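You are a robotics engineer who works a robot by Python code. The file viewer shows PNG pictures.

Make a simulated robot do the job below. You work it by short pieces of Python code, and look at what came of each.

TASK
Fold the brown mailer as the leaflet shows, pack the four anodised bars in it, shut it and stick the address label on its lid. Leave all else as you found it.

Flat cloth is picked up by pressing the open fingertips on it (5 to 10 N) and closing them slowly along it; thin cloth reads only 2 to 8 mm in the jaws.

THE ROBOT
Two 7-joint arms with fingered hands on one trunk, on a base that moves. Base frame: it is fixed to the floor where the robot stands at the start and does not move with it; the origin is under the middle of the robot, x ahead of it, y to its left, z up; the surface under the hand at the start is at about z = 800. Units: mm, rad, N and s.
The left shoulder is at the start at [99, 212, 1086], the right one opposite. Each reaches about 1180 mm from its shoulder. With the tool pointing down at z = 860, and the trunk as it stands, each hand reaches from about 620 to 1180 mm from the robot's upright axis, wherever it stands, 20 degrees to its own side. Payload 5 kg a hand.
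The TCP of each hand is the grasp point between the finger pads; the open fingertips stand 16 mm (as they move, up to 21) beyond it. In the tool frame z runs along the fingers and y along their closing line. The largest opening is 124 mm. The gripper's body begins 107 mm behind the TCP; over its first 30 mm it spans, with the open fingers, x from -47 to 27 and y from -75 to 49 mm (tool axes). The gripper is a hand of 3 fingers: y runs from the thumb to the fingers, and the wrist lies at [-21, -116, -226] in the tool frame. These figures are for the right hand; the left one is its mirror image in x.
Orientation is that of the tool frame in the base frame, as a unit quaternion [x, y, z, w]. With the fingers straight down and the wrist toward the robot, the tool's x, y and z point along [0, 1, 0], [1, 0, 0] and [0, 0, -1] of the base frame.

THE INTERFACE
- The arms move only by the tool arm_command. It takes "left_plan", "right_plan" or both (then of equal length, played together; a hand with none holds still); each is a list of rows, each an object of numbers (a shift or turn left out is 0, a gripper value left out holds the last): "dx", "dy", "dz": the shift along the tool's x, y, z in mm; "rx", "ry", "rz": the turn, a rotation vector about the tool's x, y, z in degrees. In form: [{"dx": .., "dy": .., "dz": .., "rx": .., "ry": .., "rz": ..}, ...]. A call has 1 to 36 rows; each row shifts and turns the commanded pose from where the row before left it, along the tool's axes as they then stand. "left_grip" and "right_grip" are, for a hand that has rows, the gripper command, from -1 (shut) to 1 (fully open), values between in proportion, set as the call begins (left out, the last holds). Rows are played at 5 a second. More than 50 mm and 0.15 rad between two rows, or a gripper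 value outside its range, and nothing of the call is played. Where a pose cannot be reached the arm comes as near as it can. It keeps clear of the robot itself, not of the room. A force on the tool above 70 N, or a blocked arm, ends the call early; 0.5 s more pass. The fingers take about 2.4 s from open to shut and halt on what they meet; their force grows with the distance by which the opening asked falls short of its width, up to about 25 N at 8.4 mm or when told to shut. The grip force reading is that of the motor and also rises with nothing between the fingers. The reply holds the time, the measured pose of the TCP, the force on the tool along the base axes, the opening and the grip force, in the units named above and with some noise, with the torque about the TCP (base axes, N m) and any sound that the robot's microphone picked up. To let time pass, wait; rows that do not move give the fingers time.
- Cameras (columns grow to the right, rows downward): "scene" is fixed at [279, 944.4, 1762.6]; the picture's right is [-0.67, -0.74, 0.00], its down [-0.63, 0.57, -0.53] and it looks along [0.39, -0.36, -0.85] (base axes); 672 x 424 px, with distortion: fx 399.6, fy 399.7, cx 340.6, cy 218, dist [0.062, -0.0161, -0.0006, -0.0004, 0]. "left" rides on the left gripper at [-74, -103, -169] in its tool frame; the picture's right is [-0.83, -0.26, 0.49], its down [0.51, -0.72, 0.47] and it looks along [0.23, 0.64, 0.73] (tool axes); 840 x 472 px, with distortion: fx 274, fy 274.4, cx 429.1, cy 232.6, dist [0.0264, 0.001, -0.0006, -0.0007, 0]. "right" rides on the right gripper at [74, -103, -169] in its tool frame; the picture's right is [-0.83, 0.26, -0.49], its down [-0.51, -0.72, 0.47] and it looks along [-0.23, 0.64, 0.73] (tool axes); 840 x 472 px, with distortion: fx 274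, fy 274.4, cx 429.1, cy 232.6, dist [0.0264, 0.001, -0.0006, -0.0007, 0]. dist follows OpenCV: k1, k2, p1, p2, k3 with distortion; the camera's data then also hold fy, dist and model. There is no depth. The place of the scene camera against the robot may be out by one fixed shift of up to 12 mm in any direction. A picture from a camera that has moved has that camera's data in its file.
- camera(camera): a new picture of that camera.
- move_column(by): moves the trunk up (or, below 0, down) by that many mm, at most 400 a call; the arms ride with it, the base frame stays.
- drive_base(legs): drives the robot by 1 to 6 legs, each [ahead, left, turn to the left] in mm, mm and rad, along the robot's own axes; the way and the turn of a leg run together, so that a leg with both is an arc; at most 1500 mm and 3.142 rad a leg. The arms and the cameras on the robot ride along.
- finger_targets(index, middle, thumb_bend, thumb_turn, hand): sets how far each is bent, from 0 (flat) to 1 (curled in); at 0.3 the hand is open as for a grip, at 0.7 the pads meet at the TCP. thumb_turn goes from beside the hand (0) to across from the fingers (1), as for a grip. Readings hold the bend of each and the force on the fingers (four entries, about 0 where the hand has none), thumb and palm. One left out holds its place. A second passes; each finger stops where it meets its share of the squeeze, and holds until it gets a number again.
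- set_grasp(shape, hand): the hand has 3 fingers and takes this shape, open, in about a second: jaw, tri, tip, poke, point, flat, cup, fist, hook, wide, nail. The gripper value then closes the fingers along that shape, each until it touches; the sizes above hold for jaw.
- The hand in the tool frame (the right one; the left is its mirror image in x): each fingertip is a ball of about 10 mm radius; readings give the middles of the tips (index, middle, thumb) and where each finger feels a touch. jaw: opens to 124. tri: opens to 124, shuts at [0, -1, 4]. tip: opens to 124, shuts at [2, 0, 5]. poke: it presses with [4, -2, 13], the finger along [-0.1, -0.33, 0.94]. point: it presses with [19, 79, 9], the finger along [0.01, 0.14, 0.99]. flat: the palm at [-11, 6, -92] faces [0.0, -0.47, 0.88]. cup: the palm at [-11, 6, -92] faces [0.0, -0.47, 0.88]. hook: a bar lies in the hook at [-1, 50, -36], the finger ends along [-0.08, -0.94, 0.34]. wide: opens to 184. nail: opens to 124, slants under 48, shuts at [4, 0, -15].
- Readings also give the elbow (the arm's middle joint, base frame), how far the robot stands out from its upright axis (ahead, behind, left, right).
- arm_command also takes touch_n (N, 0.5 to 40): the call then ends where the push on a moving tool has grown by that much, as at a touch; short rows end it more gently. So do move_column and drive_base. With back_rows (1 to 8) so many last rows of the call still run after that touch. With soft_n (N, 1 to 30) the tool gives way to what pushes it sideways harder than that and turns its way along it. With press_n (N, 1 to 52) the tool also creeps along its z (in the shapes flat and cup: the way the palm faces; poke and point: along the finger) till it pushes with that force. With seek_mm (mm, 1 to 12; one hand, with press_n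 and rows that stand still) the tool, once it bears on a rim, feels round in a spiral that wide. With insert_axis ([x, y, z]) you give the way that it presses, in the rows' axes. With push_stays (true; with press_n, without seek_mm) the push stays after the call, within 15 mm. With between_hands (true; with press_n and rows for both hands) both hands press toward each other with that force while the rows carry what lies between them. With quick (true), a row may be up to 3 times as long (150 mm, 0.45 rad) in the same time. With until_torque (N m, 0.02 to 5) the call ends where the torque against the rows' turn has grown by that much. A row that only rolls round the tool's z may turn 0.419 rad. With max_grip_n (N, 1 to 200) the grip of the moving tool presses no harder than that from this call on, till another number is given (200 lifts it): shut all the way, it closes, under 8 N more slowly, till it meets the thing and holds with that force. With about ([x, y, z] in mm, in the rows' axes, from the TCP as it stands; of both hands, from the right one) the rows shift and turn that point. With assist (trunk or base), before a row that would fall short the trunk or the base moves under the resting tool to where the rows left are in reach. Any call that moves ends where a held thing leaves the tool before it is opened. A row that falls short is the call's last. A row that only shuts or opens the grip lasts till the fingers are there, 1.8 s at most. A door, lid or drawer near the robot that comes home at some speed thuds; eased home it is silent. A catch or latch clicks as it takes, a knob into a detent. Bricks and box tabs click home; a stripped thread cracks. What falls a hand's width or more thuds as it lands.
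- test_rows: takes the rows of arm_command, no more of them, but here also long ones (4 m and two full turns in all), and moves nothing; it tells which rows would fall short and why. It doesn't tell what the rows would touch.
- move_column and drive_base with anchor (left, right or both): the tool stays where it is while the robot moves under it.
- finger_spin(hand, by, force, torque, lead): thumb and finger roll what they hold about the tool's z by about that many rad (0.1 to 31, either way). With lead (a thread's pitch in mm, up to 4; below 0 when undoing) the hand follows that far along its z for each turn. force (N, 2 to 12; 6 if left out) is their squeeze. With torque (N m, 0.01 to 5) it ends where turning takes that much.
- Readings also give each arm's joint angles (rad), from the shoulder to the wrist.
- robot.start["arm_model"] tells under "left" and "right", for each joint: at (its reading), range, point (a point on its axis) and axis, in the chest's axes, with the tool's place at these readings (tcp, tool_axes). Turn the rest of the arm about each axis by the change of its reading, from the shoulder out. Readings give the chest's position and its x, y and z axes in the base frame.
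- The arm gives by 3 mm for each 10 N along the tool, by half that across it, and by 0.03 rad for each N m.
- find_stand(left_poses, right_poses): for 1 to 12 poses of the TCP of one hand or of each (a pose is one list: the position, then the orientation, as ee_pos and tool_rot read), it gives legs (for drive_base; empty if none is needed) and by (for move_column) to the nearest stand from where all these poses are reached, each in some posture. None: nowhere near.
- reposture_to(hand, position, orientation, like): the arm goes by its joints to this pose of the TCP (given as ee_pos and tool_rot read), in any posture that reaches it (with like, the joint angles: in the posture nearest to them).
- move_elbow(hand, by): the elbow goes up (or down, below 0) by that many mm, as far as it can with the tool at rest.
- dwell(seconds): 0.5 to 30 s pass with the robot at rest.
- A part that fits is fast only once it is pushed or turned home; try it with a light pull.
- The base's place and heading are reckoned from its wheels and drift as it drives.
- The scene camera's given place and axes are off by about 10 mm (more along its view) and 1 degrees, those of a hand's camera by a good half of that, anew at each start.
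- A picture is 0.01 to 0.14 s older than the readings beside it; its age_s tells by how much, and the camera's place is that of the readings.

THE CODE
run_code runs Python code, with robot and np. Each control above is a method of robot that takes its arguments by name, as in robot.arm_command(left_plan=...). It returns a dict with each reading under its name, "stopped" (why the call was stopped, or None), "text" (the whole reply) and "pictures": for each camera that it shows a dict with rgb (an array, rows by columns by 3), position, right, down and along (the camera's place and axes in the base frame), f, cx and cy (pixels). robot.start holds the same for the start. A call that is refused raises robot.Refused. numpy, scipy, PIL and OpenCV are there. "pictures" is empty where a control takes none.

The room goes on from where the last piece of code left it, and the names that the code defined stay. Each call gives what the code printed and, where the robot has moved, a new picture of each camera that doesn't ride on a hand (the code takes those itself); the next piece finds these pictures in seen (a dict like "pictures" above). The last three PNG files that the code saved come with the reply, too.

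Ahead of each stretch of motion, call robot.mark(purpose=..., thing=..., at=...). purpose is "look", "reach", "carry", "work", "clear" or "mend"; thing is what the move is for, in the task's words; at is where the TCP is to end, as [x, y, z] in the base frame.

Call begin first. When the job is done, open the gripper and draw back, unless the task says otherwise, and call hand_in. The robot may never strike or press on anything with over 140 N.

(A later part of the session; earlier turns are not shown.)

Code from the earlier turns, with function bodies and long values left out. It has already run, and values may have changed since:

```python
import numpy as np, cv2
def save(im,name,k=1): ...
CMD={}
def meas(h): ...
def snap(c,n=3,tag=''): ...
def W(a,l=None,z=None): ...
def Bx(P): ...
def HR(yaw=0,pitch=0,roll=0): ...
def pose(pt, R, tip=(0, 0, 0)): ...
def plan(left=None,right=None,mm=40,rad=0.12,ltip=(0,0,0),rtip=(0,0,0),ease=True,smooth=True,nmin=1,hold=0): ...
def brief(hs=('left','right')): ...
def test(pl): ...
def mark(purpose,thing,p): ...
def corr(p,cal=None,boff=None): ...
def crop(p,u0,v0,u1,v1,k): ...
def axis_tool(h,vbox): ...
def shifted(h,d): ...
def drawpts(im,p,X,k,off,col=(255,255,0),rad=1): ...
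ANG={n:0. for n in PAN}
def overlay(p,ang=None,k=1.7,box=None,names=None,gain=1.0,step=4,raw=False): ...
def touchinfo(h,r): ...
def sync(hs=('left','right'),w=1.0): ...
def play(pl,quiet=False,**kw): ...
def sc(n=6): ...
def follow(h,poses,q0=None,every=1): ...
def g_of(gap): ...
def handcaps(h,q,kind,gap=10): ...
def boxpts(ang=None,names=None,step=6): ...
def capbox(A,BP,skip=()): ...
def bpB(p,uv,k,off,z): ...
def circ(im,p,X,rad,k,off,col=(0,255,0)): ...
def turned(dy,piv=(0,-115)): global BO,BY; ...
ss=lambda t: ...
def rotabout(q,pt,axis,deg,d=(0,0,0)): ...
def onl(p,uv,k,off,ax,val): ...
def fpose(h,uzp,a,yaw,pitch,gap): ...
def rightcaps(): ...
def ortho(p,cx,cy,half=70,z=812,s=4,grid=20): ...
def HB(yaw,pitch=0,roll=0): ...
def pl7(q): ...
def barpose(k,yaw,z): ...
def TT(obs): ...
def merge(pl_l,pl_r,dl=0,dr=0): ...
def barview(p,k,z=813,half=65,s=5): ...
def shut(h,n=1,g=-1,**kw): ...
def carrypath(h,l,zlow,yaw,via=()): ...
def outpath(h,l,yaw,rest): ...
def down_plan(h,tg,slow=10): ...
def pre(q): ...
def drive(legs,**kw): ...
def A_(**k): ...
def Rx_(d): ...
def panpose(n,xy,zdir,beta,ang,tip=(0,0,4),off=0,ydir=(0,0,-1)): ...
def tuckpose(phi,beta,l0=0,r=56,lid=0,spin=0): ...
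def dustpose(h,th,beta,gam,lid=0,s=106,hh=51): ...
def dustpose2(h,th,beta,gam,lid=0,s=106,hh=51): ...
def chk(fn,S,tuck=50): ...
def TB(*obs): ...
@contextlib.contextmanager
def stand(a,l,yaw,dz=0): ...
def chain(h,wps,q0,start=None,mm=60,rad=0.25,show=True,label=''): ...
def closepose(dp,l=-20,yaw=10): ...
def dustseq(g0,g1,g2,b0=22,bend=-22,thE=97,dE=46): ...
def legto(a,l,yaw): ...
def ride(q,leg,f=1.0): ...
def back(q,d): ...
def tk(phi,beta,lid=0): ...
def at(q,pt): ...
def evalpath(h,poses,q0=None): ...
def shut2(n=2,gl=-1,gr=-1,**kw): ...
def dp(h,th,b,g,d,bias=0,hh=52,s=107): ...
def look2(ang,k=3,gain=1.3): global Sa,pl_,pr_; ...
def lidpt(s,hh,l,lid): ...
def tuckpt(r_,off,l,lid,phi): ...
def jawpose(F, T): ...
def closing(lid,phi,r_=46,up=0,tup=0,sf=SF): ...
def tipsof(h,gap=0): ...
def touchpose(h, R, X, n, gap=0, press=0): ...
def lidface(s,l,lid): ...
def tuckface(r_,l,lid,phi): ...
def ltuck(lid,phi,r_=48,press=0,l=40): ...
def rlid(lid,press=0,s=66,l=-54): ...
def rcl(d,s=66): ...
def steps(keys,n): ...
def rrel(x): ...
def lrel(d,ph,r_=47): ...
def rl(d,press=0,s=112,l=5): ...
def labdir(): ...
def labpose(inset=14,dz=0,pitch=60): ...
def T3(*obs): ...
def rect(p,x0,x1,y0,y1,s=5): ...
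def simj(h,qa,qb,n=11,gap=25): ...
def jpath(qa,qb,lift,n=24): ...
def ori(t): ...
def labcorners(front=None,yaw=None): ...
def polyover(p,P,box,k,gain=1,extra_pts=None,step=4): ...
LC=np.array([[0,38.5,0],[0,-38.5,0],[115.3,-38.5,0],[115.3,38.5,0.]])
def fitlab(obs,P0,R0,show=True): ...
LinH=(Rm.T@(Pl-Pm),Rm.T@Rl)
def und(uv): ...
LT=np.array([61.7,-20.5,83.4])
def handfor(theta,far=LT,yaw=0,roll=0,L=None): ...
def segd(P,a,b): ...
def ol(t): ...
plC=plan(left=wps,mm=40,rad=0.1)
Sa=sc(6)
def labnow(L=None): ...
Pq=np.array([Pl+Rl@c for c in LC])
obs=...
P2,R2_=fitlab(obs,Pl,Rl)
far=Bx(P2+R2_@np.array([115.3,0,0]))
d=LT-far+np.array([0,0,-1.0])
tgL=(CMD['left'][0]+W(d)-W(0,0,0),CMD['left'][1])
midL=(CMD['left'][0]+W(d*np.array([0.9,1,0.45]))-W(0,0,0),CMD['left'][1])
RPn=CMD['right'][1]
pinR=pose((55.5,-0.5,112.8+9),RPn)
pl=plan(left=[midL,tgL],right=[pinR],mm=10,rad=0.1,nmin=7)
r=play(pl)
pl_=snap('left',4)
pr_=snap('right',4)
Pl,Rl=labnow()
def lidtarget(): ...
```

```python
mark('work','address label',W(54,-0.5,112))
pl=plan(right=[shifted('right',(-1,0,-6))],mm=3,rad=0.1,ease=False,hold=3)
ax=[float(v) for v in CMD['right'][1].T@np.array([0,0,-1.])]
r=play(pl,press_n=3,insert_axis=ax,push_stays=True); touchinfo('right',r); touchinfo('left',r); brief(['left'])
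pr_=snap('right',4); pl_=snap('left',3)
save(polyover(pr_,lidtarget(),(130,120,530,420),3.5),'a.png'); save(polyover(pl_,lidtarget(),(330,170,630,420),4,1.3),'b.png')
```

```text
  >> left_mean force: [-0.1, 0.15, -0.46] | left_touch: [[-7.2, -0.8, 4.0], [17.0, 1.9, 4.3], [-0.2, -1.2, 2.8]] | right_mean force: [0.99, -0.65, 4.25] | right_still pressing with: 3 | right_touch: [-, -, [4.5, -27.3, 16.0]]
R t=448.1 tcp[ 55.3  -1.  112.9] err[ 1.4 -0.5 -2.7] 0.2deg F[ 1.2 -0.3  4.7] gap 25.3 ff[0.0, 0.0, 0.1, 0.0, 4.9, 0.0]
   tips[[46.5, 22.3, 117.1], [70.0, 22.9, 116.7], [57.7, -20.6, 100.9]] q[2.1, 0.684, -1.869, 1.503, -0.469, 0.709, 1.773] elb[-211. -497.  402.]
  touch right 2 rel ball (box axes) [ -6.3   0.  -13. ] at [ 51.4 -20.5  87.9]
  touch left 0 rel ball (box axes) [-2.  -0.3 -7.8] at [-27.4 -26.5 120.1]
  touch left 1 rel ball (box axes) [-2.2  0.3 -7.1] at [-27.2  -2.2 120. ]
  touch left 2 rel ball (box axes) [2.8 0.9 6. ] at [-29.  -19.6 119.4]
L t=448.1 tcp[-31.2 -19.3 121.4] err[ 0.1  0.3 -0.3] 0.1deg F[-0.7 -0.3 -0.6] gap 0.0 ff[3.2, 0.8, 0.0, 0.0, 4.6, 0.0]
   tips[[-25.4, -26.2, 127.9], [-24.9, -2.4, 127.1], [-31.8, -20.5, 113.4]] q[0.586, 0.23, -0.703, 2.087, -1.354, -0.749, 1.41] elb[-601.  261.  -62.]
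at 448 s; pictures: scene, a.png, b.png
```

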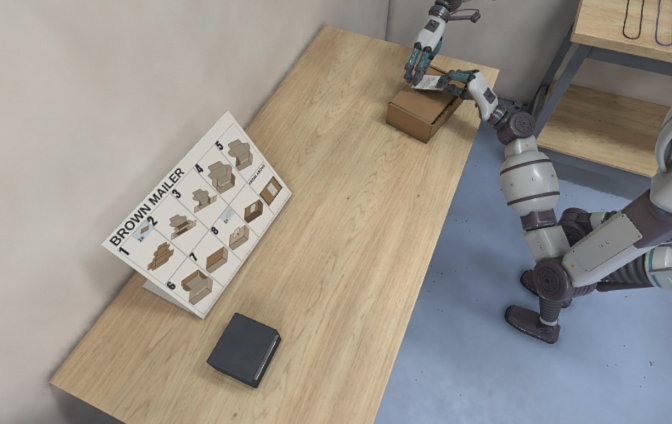

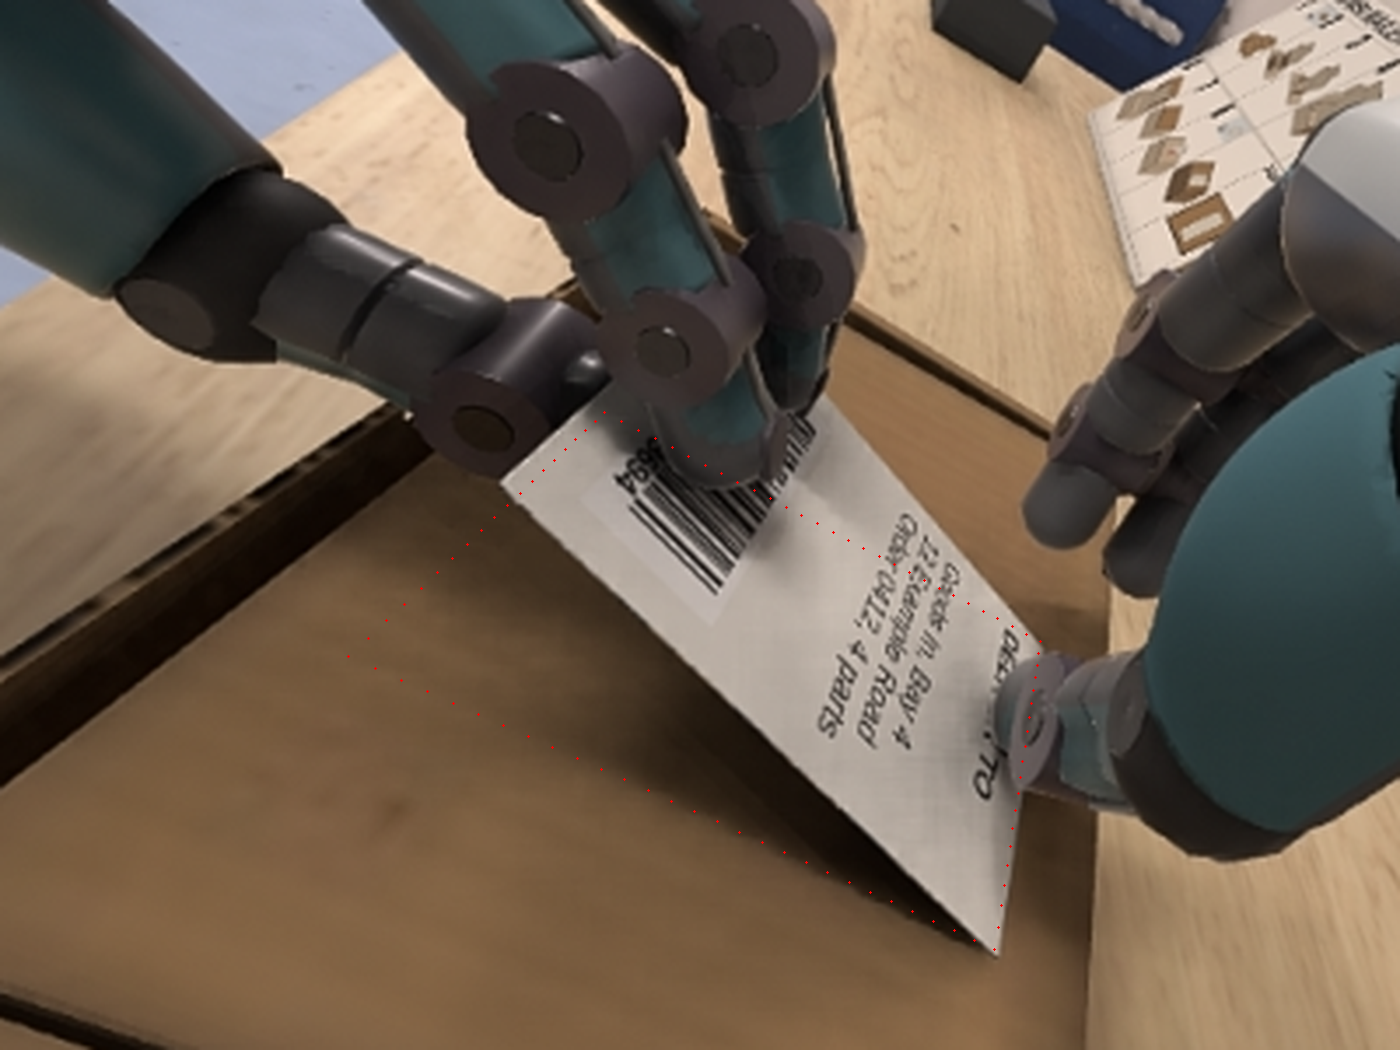

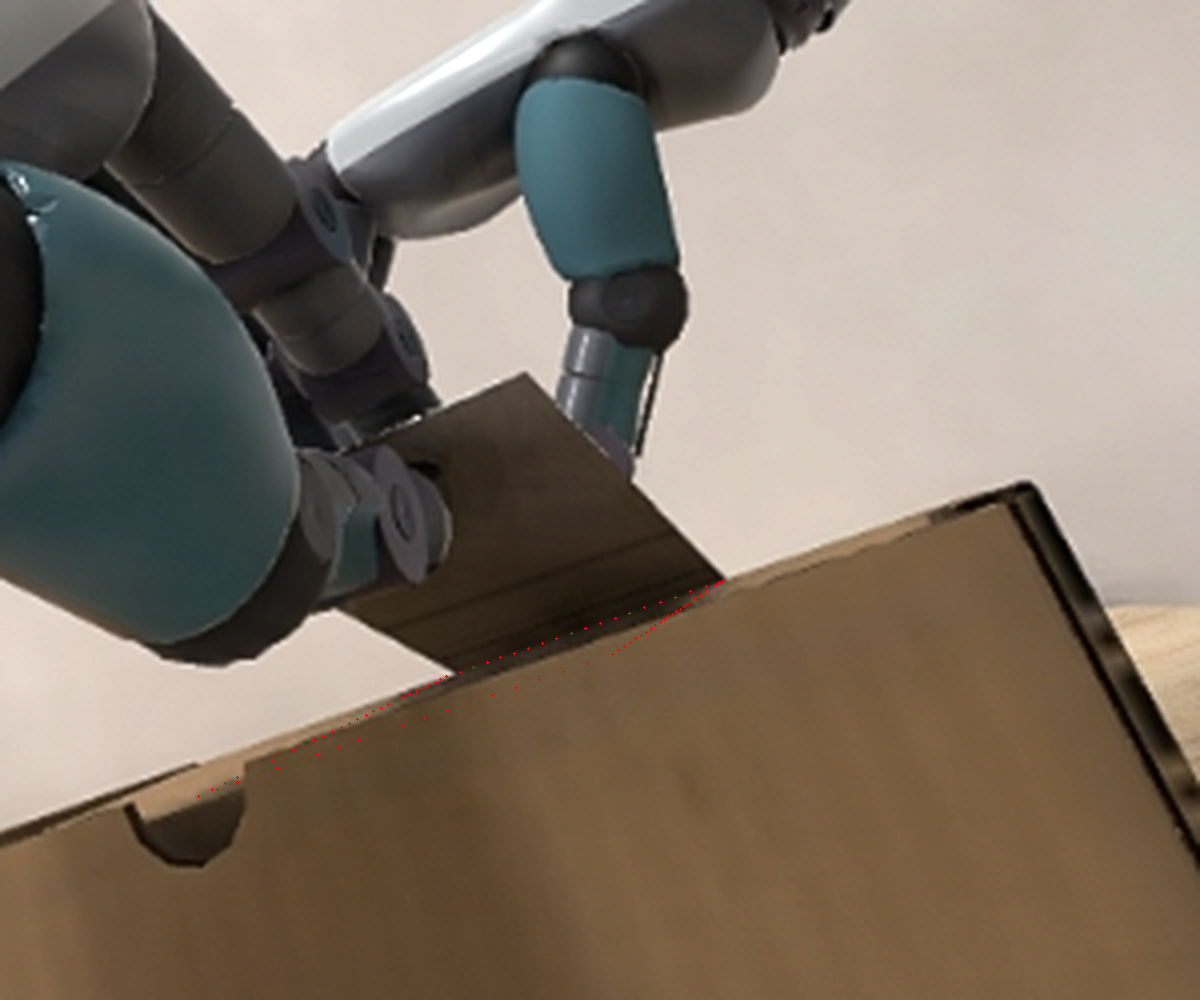

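```python
mark('clear','address label',W(-85,-19,127))
r=shut('left',2,g=g_of(14)); touchinfo('right',r)
pl=plan(left=[shifted('left',(-25,0,1)),shifted('left',(-52,0,5))],mm=7,rad=0.1)
r=play(pl); touchinfo('right',r); brief(['right'])
pr_=snap('right',4); pl_=snap('left',3)
save(polyover(pr_,lidtarget(),(130,120,530,420),3.5),'a.png'); save(polyover(pl_,lidtarget(),(330,170,630,420),4,1.3),'b.png')
```

```text
>> left_mean force: [-0.09, -0.02, -0.3] | left_touch: [-, -, [-1.2, -7.7, 2.9]] | right_mean force: [1.07, 0.4, 3.32] | right_still pressing with: 3 | right_touch: [-, -, [6.4, -28.9, 16.9]]
L t=449.8 tcp[-31.2 -19.3 121.6] err[ 0.1  0.3 -0.1] 0.2deg F[ 0.4  0.3 -0.4] gap 15.9 ff[0.1, 0.0, 0.1, 0.0, 0.3, 0.0]
   tips[[-21.5, -25.6, 136.8], [-22.9, -1.6, 134.0], [-34.2, -21.7, 103.5]] q[0.586, 0.23, -0.703, 2.087, -1.353, -0.749, 1.41] elb[-601.  261.  -62.]
  touch left 2 rel ball (box axes) [ 3.2  0.4 10. ] at [-30.9 -21.3 113.5]
  touch right 2 rel ball (box axes) [ -5.4  -0.2 -14.3] at [ 49.1 -22.1  86.5]
  >> right_still pressing with: 3 | right_touch: [-, -, [5.0, -27.8, 17.3]]
L t=452.1 tcp[-84.6 -20.2 126.8] err[-1.3 -0.6  0.1] 0.2deg F[-0.4  0.1 -0.2] gap 15.9 ff[0.0, 0.0, 0.0, 0.0, 0.1, 0.0]
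   tips[[-74.9, -26.5, 142.0], [-76.3, -2.5, 139.2], [-88.0, -23.1, 109.7]] q[0.501, 0.258, -0.733, 2.192, -1.389, -0.778, 1.384] elb[-644.  270.  -61.]
  touch right 2 rel ball (box axes) [ -4.7   1.2 -14.2] at [ 49.7 -20.5  82.9]
R t=452.1 tcp[ 54.1  -1.  109.3] err[-1.  -0.3 -2.3] 0.2deg F[ 0.8 -0.   0.5] gap 25.7 ff[0.0, 0.0, 0.1, 0.1, 0.9, 0.0]
   tips[[45.3, 22.3, 113.6], [68.8, 22.9, 113.1], [54.3, -21.6, 97.1]] q[2.094, 0.686, -1.868, 1.503, -0.469, 0.707, 1.768] elb[-214. -496.  400.]
at 452 s; pictures: scene, a.png, b.png
```

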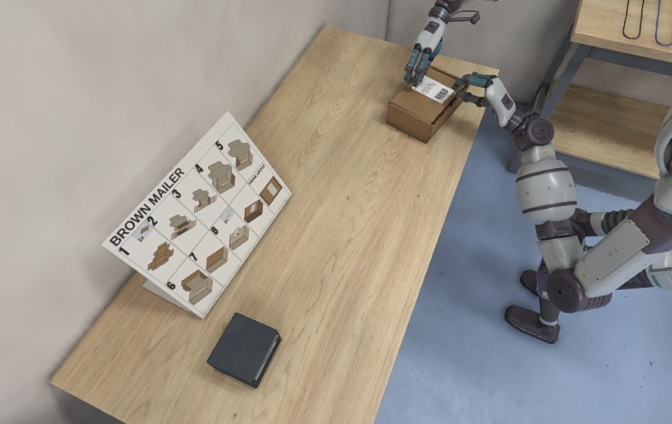

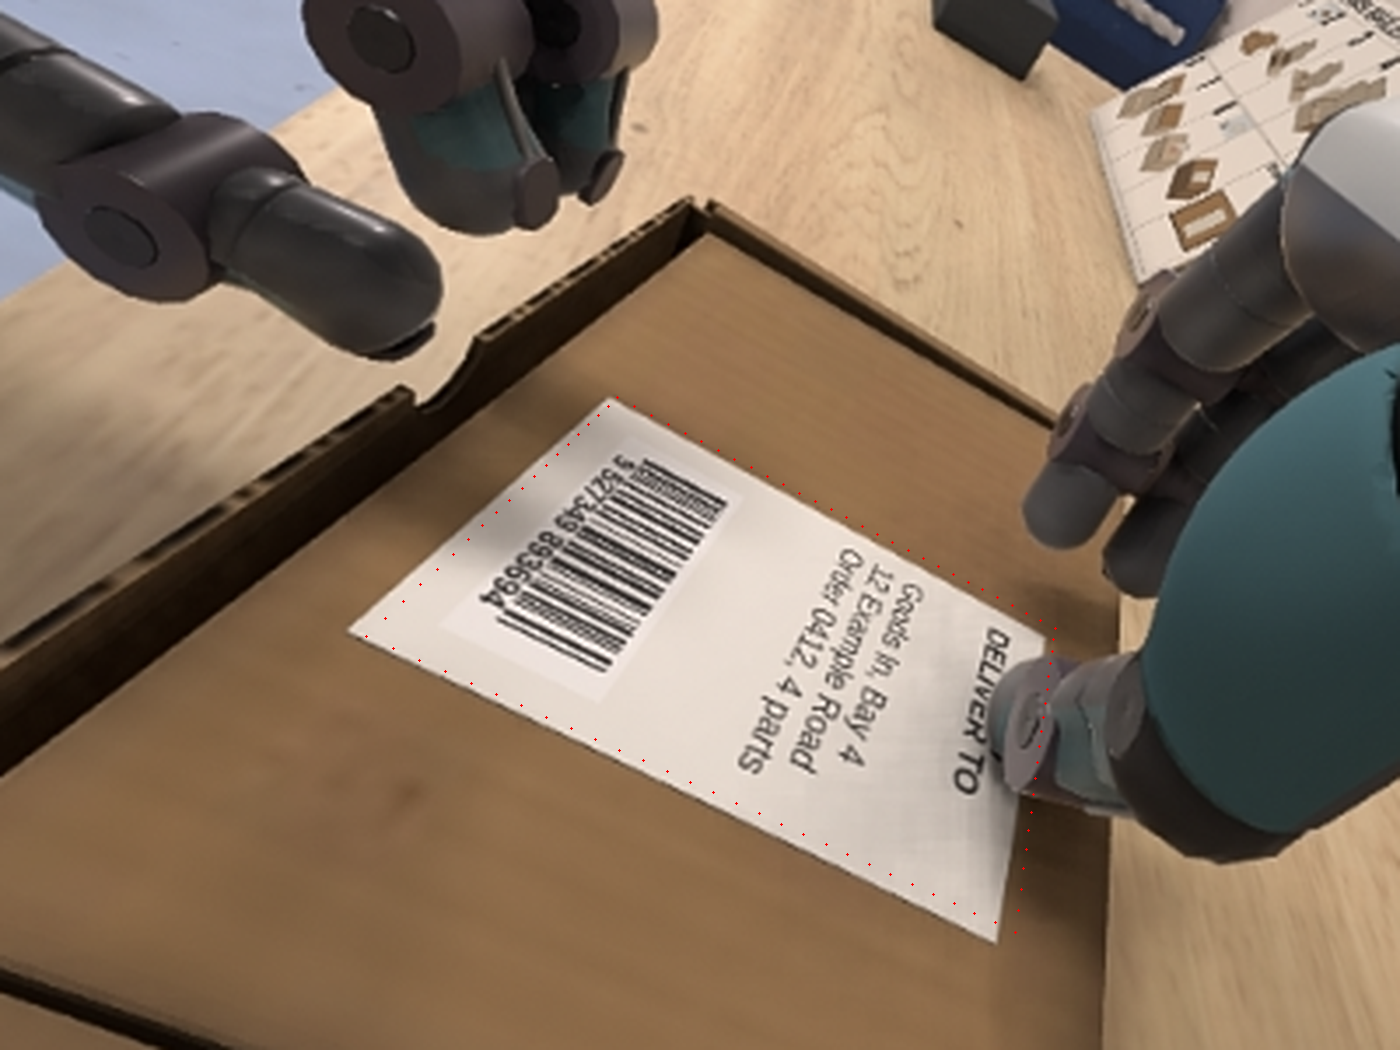

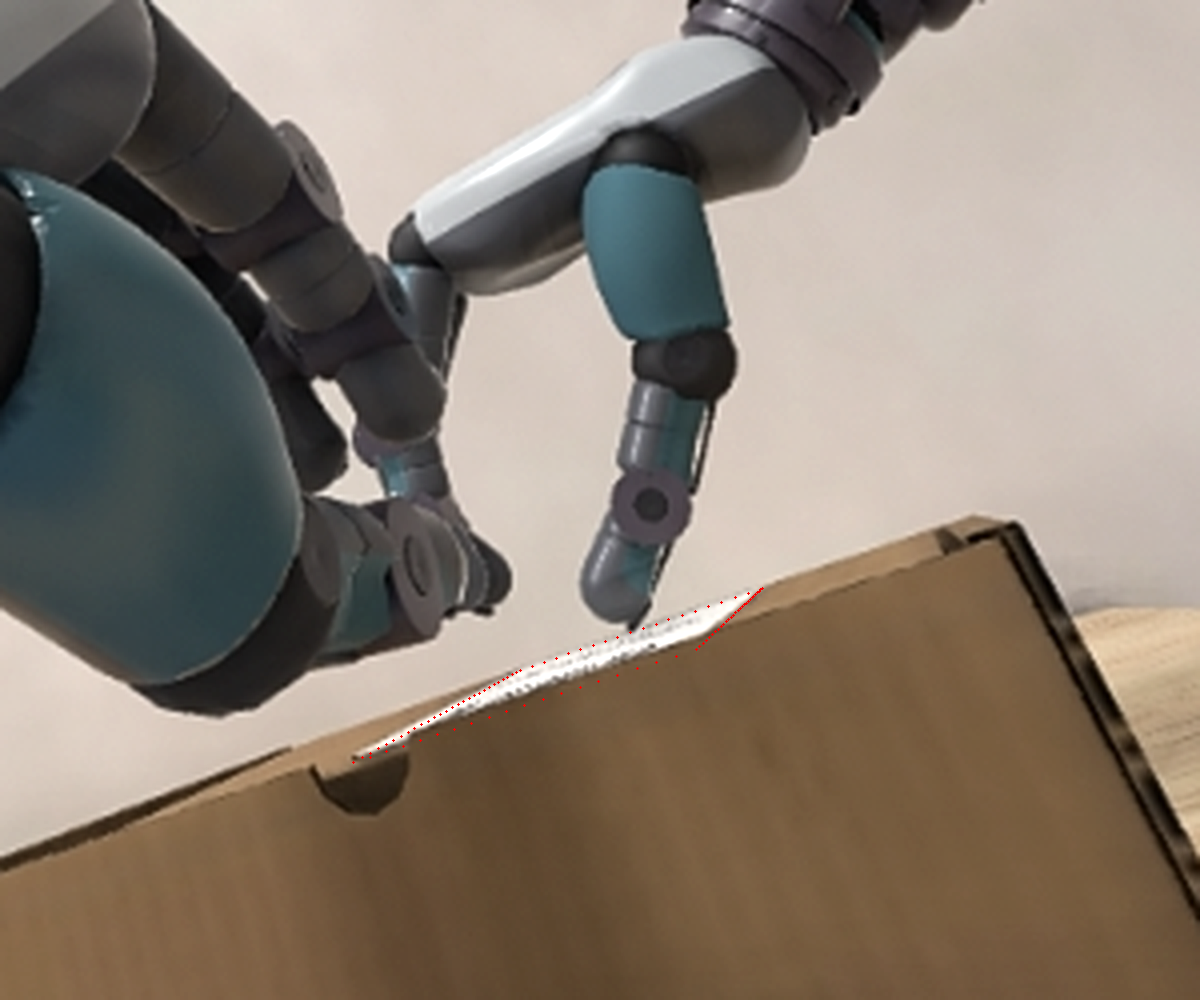

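```python
sync(['right'])
mark('work','address label',W(54,-1,108))
pl={'right':[CMD['right']]*7}
r=play(pl,press_n=11,insert_axis=axis_tool('right',(0,0,-1))); touchinfo('right',r)
print(r['text'][-900:])
pr_=snap('right',4)
save(polyover(pr_,lidtarget(),(130,120,530,420),3.5),'a.png')
```

```text
>> left_mean force: [-0.16, 0.02, -0.01] | right_mean force: [-0.1, -2.73, 8.78] | right_touch: [-, -, [5.0, -26.0, 15.5]]
R t=453.8 tcp[ 54.9  -1.  106.6] err[ 0.9  0.  -2.6] 0.3deg F[ 0.5 -2.9 11.1] gap 26.1 ff[0.0, 0.0, 0.0, 0.1, 11.8, 0.0]
   tips[[46.1, 22.4, 110.7], [69.6, 23.0, 110.4], [55.2, -20.3, 96.0]] q[2.096, 0.682, -1.871, 1.499, -0.473, 0.707, 1.772] elb[-210. -497.  404.]
  touch right 2 rel ball (box axes) [ -4.7   0.8 -13.4] at [ 50.5 -19.5  82.6]
right_ee_pos: [903.0, 53.5, 906.6]
right_tool_rot: [-0.101, 0.977, 0.188, -0.022]
right_contact_force: [1.0, -2.8, 11.1]
right_mean force: [-0.1, -2.73, 8.78]
right_ft_torque: [-0.29, 0.04, 0.01]
right_finger_gap: 26.1
right_gripper_force: 0.1
right_shape: jaw
right_bend: [0.62, 0.62, 0.62, 1.0]
right_finger forces: [0.0, 0.0, 0.0, 0.1, 11.8, 0.0]
right_fingertips: [[7.9, 23.5, 5.0], [-15.6, 23.1, 5.1], [0.4, -21.9, 2.7]]
right_touch: [-, -, [5.0, -26.0, 15.5]]
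right_joint angles: [2.096, 0.682, -1.871, 1.499, -0.473, 0.707, 1.772]
right_elbow: [724.2, -479.4, 1203.8]
right joints allow a turn about the tool's z of: [1.047, -6.283]
trunk travel left (down, up): [-402.0, 161.0]
robot x, y, heading: [147.3, -123.3, 0.238]
stands out: [848.0, 271.0, 398.0, 579.0]
chest position: [208.1, -106.9, 1218.2]
chest axes: [[0.8448, 0.21, -0.4921], [-0.241, 0.9705, 0.0002], [0.4776, 0.1184, 0.8705]]
at 454 s; pictures: scene, a.png
```

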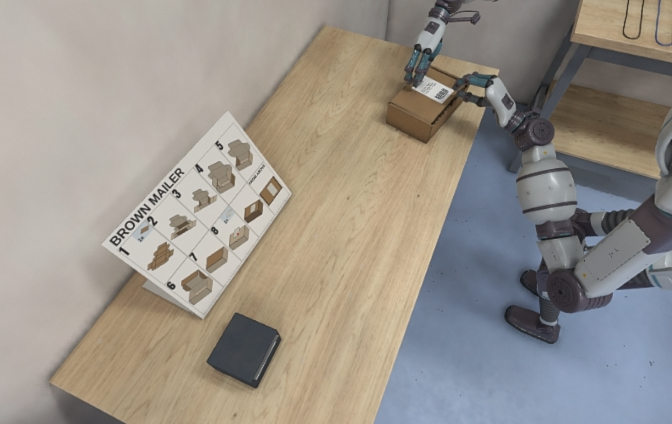

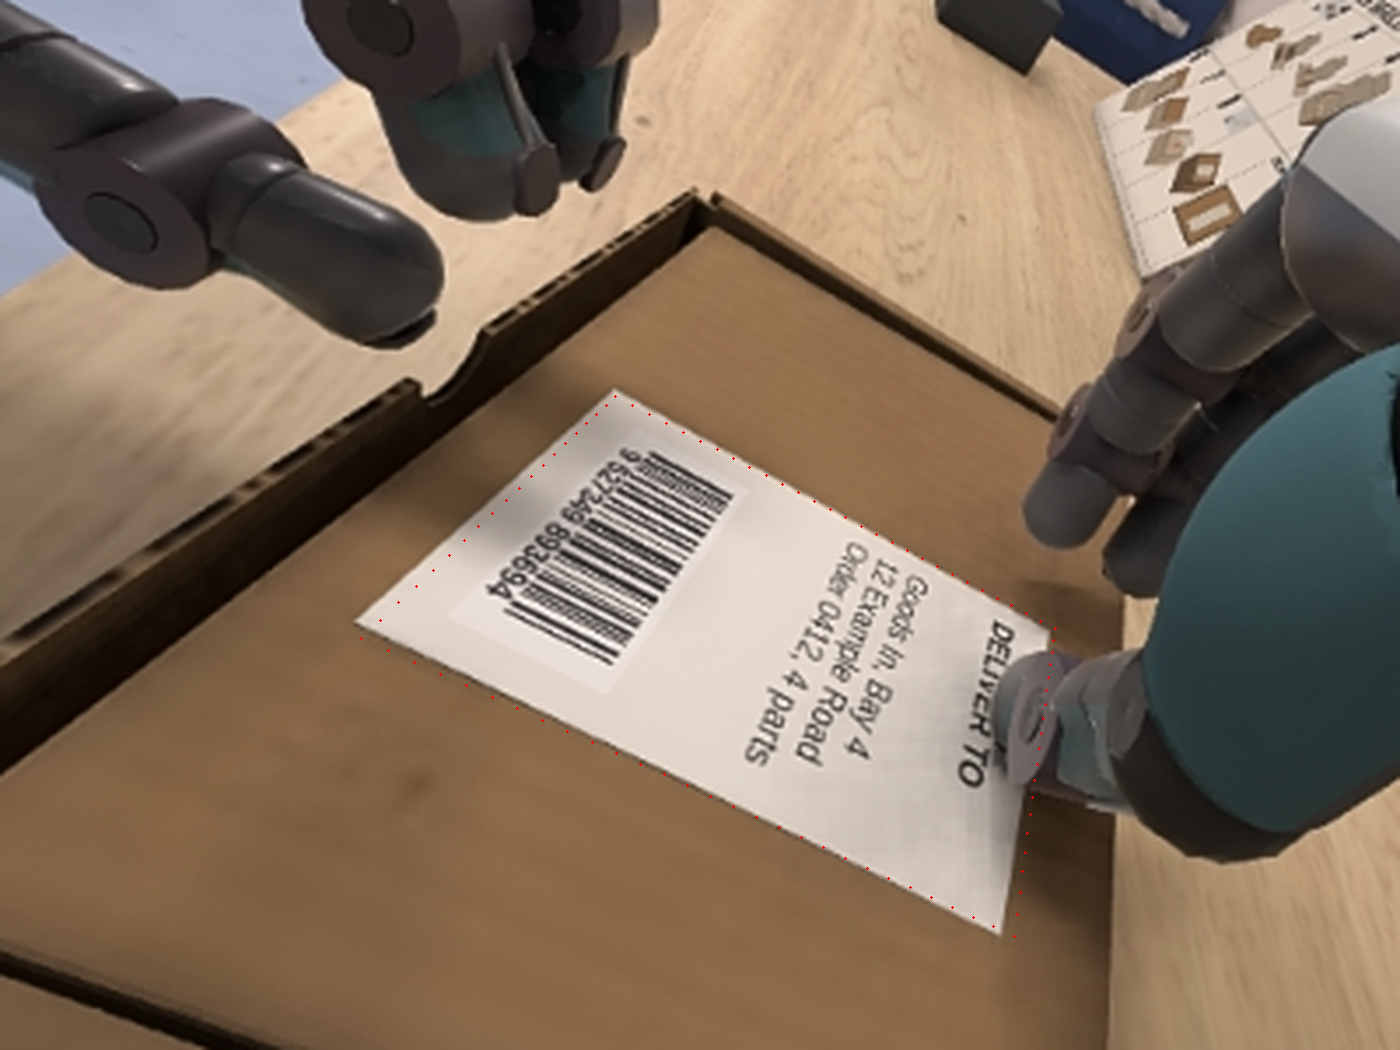

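```python
endL=pose((-190,150,235),HR(-8,62))
pl=plan(left=[shifted('left',(-40,12,32)),endL],mm=32,rad=0.1)
follow('left',pl['left'],every=3)
test(pl)
```

```text
0 [ 0.49  0.27 -0.73  2.22 -1.38 -0.78  1.36] err 0.0 margin 0.29 elbow [-649.  273.  -60.] wrist [-346.   -9.   97.]
   3 [ 0.45  0.38 -0.73  2.45 -1.16 -0.83  1.15] err 0.0 margin 0.06 elbow [-671.  325.  -45.] wrist [-403.   35.  156.]
   6 [ 0.37  0.56 -0.53  2.51 -1.02 -0.68  1.22] err 46.9 margin 0.00 elbow [-704.  403.   -8.] wrist [-405.  124.  162.]
   9 [ 0.27  0.76 -0.25  2.51 -0.84 -0.49  1.36] err 64.2 margin 0.00 elbow [-733.  488.   58.] wrist [-394.  228.  177.]
test: left hand would fall short: row 5, 6, 7, 8, 9, 10 (row 5: joint 4 at its end (1 is at the shoulder); short by 7.0 mm and 0.017 rad; the last pose is in reach with the trunk moved by 100.0 mm; with assist the robot looks for a place from which the rows are in reach)
left fingertips at the last pose, as now bent (base frame): [[648.0, 154.0, 1048.0], [648.0, 178.0, 1048.0], [632.0, 161.0, 1019.0]]
at 454 s; pictures: scene
```

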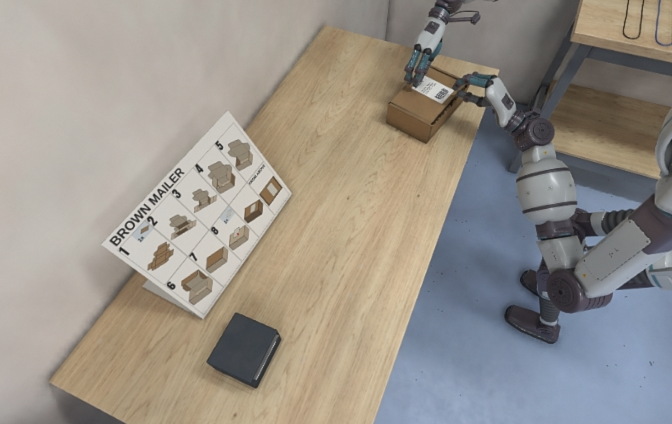

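```python
endL=pose((-125,290,185),HR(5,74))
pl=plan(left=[shifted('left',(-32,22,26)),pose((-128,140,175),HR(2,73)),endL],mm=36,rad=0.1)
follow('left',pl['left'],every=2)
test(pl)
```

```text
0 [ 0.49  0.27 -0.73  2.23 -1.37 -0.78  1.36] err 0.0 margin 0.28 elbow [-651.  276.  -59.] wrist [-347.   -6.   99.]
   2 [ 0.44  0.38 -0.68  2.36 -1.3  -0.78  1.31] err 0.0 margin 0.16 elbow [-674.  324.  -45.] wrist [-376.   42.  122.]
   4 [ 0.4   0.53 -0.56  2.41 -1.24 -0.75  1.37] err 0.0 margin 0.10 elbow [-692.  393.  -14.] wrist [-378.  115.  128.]
   6 [ 0.33  0.67 -0.41  2.42 -1.22 -0.72  1.49] err 0.0 margin 0.09 elbow [-715.  450.   24.] wrist [-378.  184.  132.]
   8 [ 0.24  0.77 -0.25  2.41 -1.22 -0.69  1.65] err 0.0 margin 0.10 elbow [-742.  490.   62.] wrist [-377.  249.  135.]
   10 [ 0.18  0.82 -0.14  2.38 -1.24 -0.66  1.75] err 0.0 margin 0.13 elbow [-757.  508.   84.] wrist [-375.  290.  136.]
test: every row is in reach
left fingertips at the last pose, as now bent (base frame): [[688.0, 305.0, 999.0], [682.0, 328.0, 1000.0], [676.0, 310.0, 968.0]]
at 454 s; pictures: scene
```

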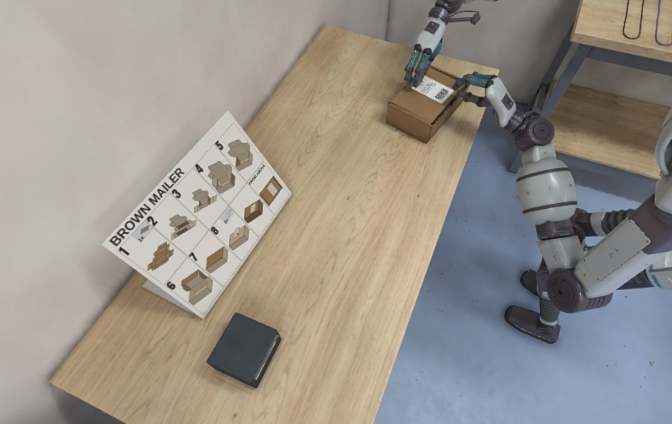

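```python
mark('clear','address label',endL[0])
r=play(pl,left_grip=1); brief(['right']); touchinfo('right',r)
pl_=snap('left',3); pr0=snap('right',4)
save(crop(pl_,0,0,840,472,2),'a.png')
```

```text
>> right_touch: [-, -, [5.8, -28.5, 16.7]]
L t=457.3 tcp[-123.4  289.8  184.8] err[ 1.6 -0.2 -0.2] 0.2deg F[ 0.8  0.5 -0.3] gap 121.8 ff[0.1, 0.1, 0.1, 0.0, 0.0, 0.0]
   tips[[-99.8, 282.5, 252.2], [-101.1, 307.0, 252.4], [-142.2, 288.4, 114.2]] q[0.188, 0.82, -0.147, 2.381, -1.239, -0.667, 1.756] elb[-754.  510.   85.]
R t=457.3 tcp[ 53.5  -0.9 109.2] err[-1.3 -1.   5.9] 0.3deg F[-3.2 -0.9 11.7] gap 26.8 ff[0.1, 0.0, 0.1, 0.0, 12.1, 0.0]
   tips[[44.7, 22.4, 113.2], [68.2, 23.0, 113.0], [54.9, -22.2, 97.4]] q[2.098, 0.684, -1.871, 1.504, -0.475, 0.702, 1.772] elb[-210. -497.  404.]
  touch right 2 rel ball (box axes) [ -6.5   0.8 -14.2] at [ 48.5 -21.5  83.2]
at 457 s; pictures: scene, a.png
```

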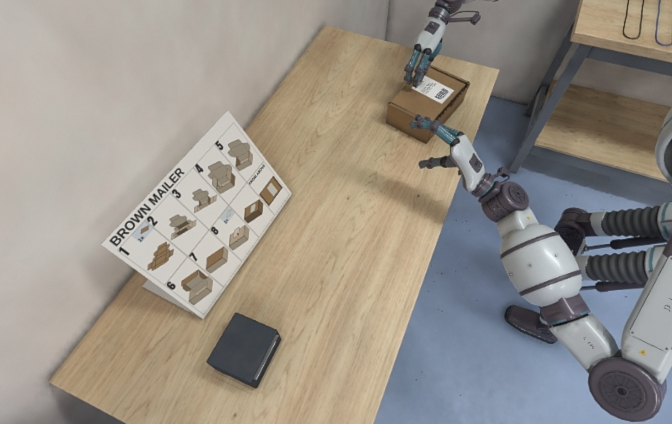

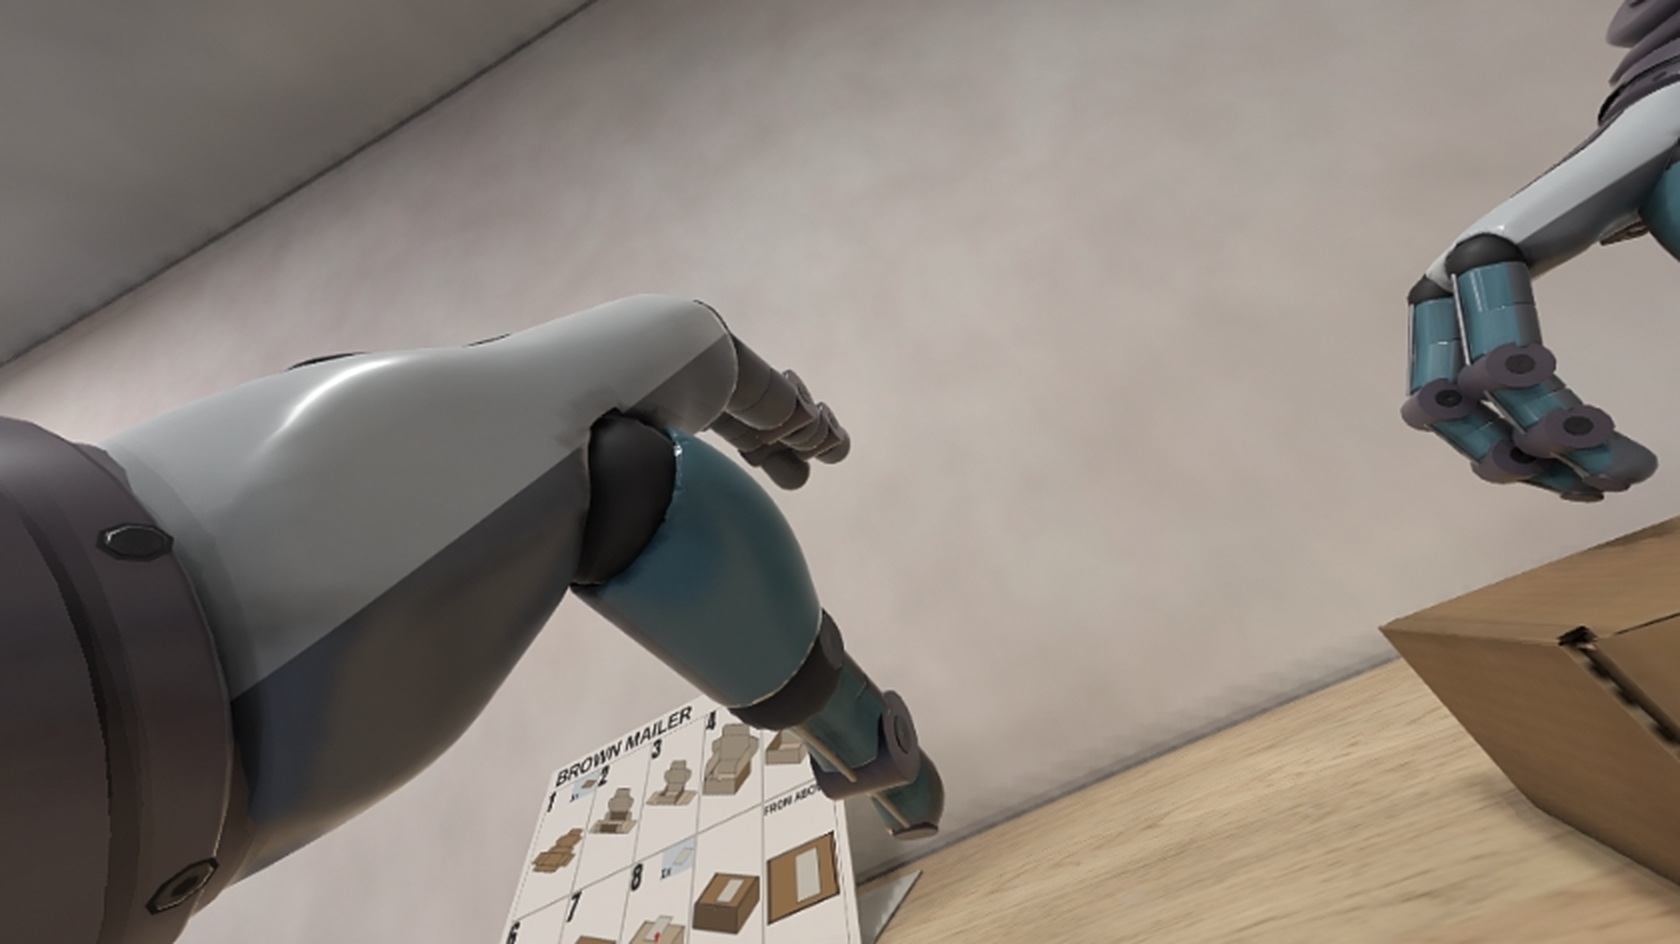

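```python
sync(['right'])
mark('work','address label',W(25,-1,107))
pl=plan(right=[shifted('right',(-28,0,-0.5))],mm=5,rad=0.1)
r=play(pl,press_n=7,insert_axis=axis_tool('right',(0,0,-1))); touchinfo('right',r)
pr_=snap('right',4)
im=overlay(pr_,ANG,k=3,box=(80,120,560,460),names=['front','lid','sideL'])
P=lidtarget(); pts=[a+(b-a)*i/25 for a,b in zip(P,np.roll(P,-1,0)) for i in range(25)]
drawpts(im,corr(pr_),np.array(pts),3,(80,120),(255,0,0),1); save(im,'a.png')
```

```text
>> right_touch: [-, -, [7.2, -30.4, 16.3]]
R t=459.4 tcp[ 27.9  -0.6 109.4] err[ 2.  -0.4  4. ] 0.3deg F[ 1.3 -0.4  5.4] gap 27.4 ff[0.0, 0.0, 0.0, 0.0, 4.9, 0.1]
   tips[[19.1, 22.8, 113.5], [42.6, 23.4, 113.3], [26.3, -23.3, 96.8]] q[2.114, 0.721, -1.888, 1.597, -0.496, 0.648, 1.794] elb[-220. -514.  407.]
  touch right 2 rel ball (box axes) [ -4.7   0.3 -13.9] at [ 21.6 -23.   82.9]
at 459 s; pictures: scene, a.png
```

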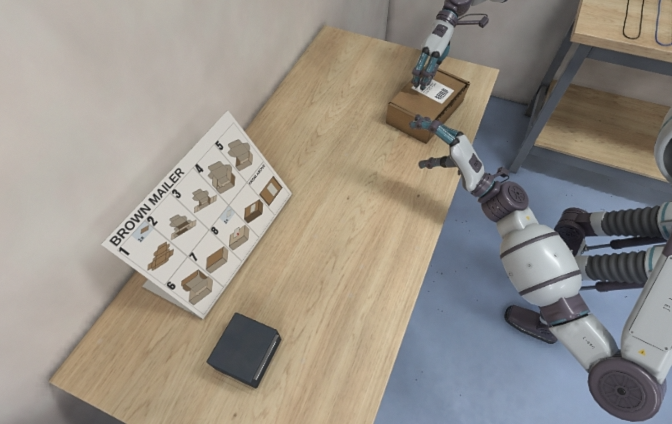

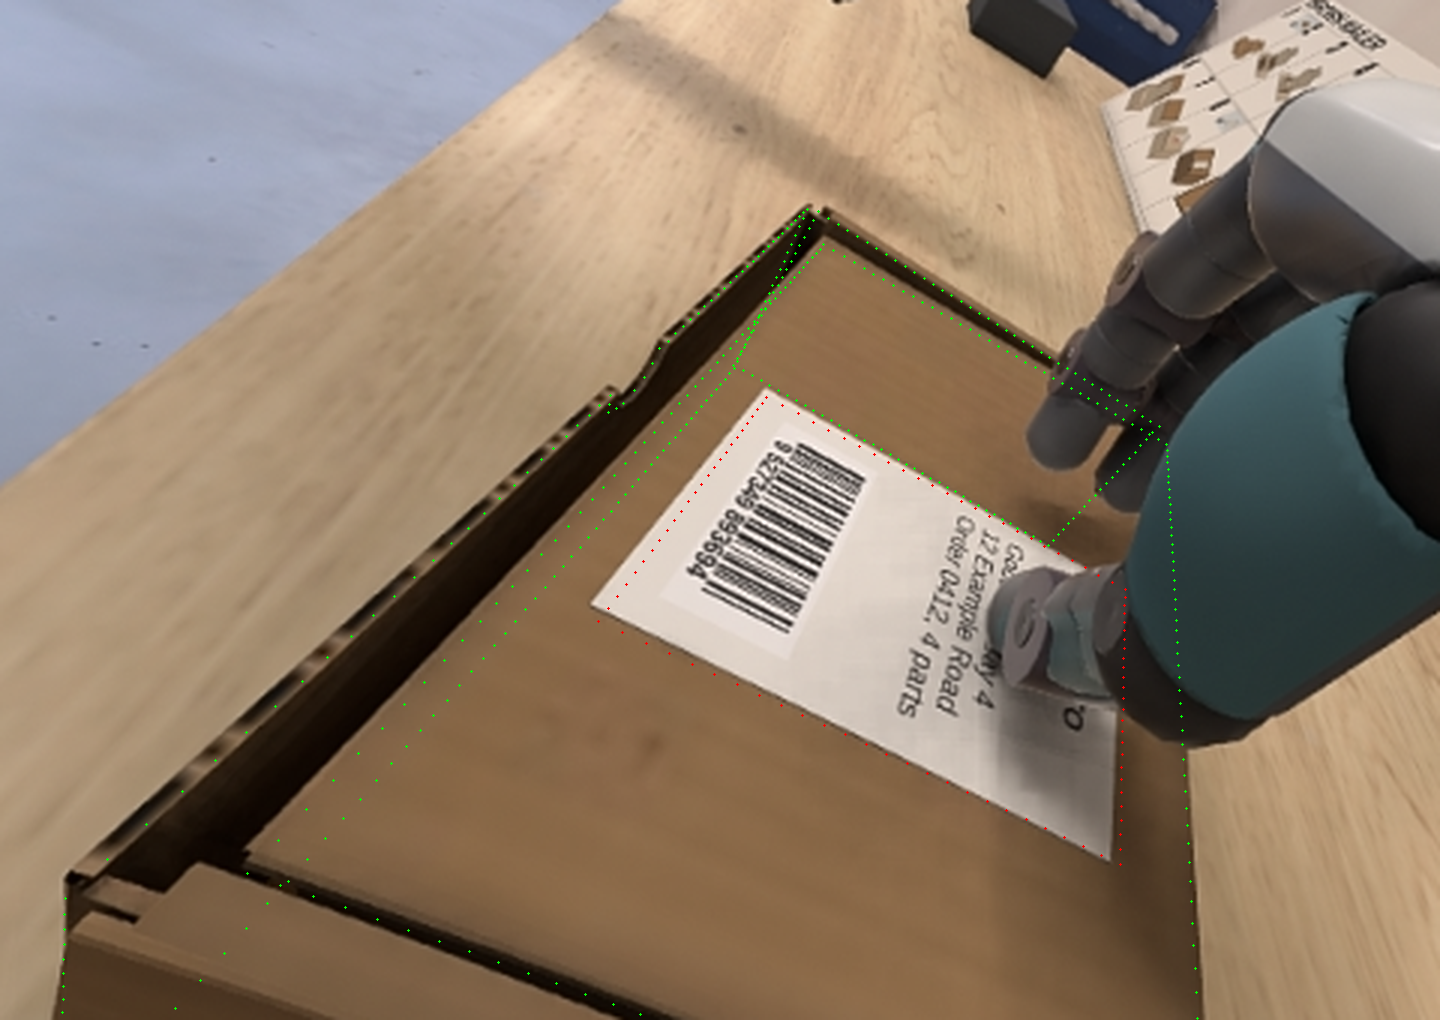

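```python
mark('work','address label',W(-34,-1,104))
pl=plan(right=[shifted('right',(-60,0,-2))],mm=4.5,rad=0.1,hold=3)
r=play(pl,press_n=9,insert_axis=axis_tool('right',(0,0,-1))); touchinfo('right',r)
pr_=snap('right',4)
im=overlay(pr_,ANG,k=3,box=(150,120,630,470),names=['front','lid','sideL'])
drawpts(im,corr(pr_),np.array(pts),3,(150,120),(255,0,0),1); save(im,'a.png')
```

```text
>> left_mean force: [-0.26, -0.06, 0.37] | right_mean force: [3.03, 0.94, 9.0] | right_touch: [-, -, [4.5, -28.9, 16.2]]
R t=463.3 tcp[-29.8  -0.5 106. ] err[ 2.5 -0.3  0.1] 0.2deg F[ 3.4 -0.4  9. ] gap 27.3 ff[0.0, 0.0, 0.0, 0.0, 8.9, 0.1]
   tips[[-38.6, 22.9, 110.0], [-15.1, 23.5, 109.9], [-28.8, -23.2, 94.1]] q[2.149, 0.787, -1.941, 1.775, -0.541, 0.539, 1.847] elb[-238. -541.  416.]
  touch right 2 rel ball (box axes) [ -4.5   1.7 -13.9] at [-33.3 -21.5  80.2]
at 463 s; pictures: scene, a.png
```

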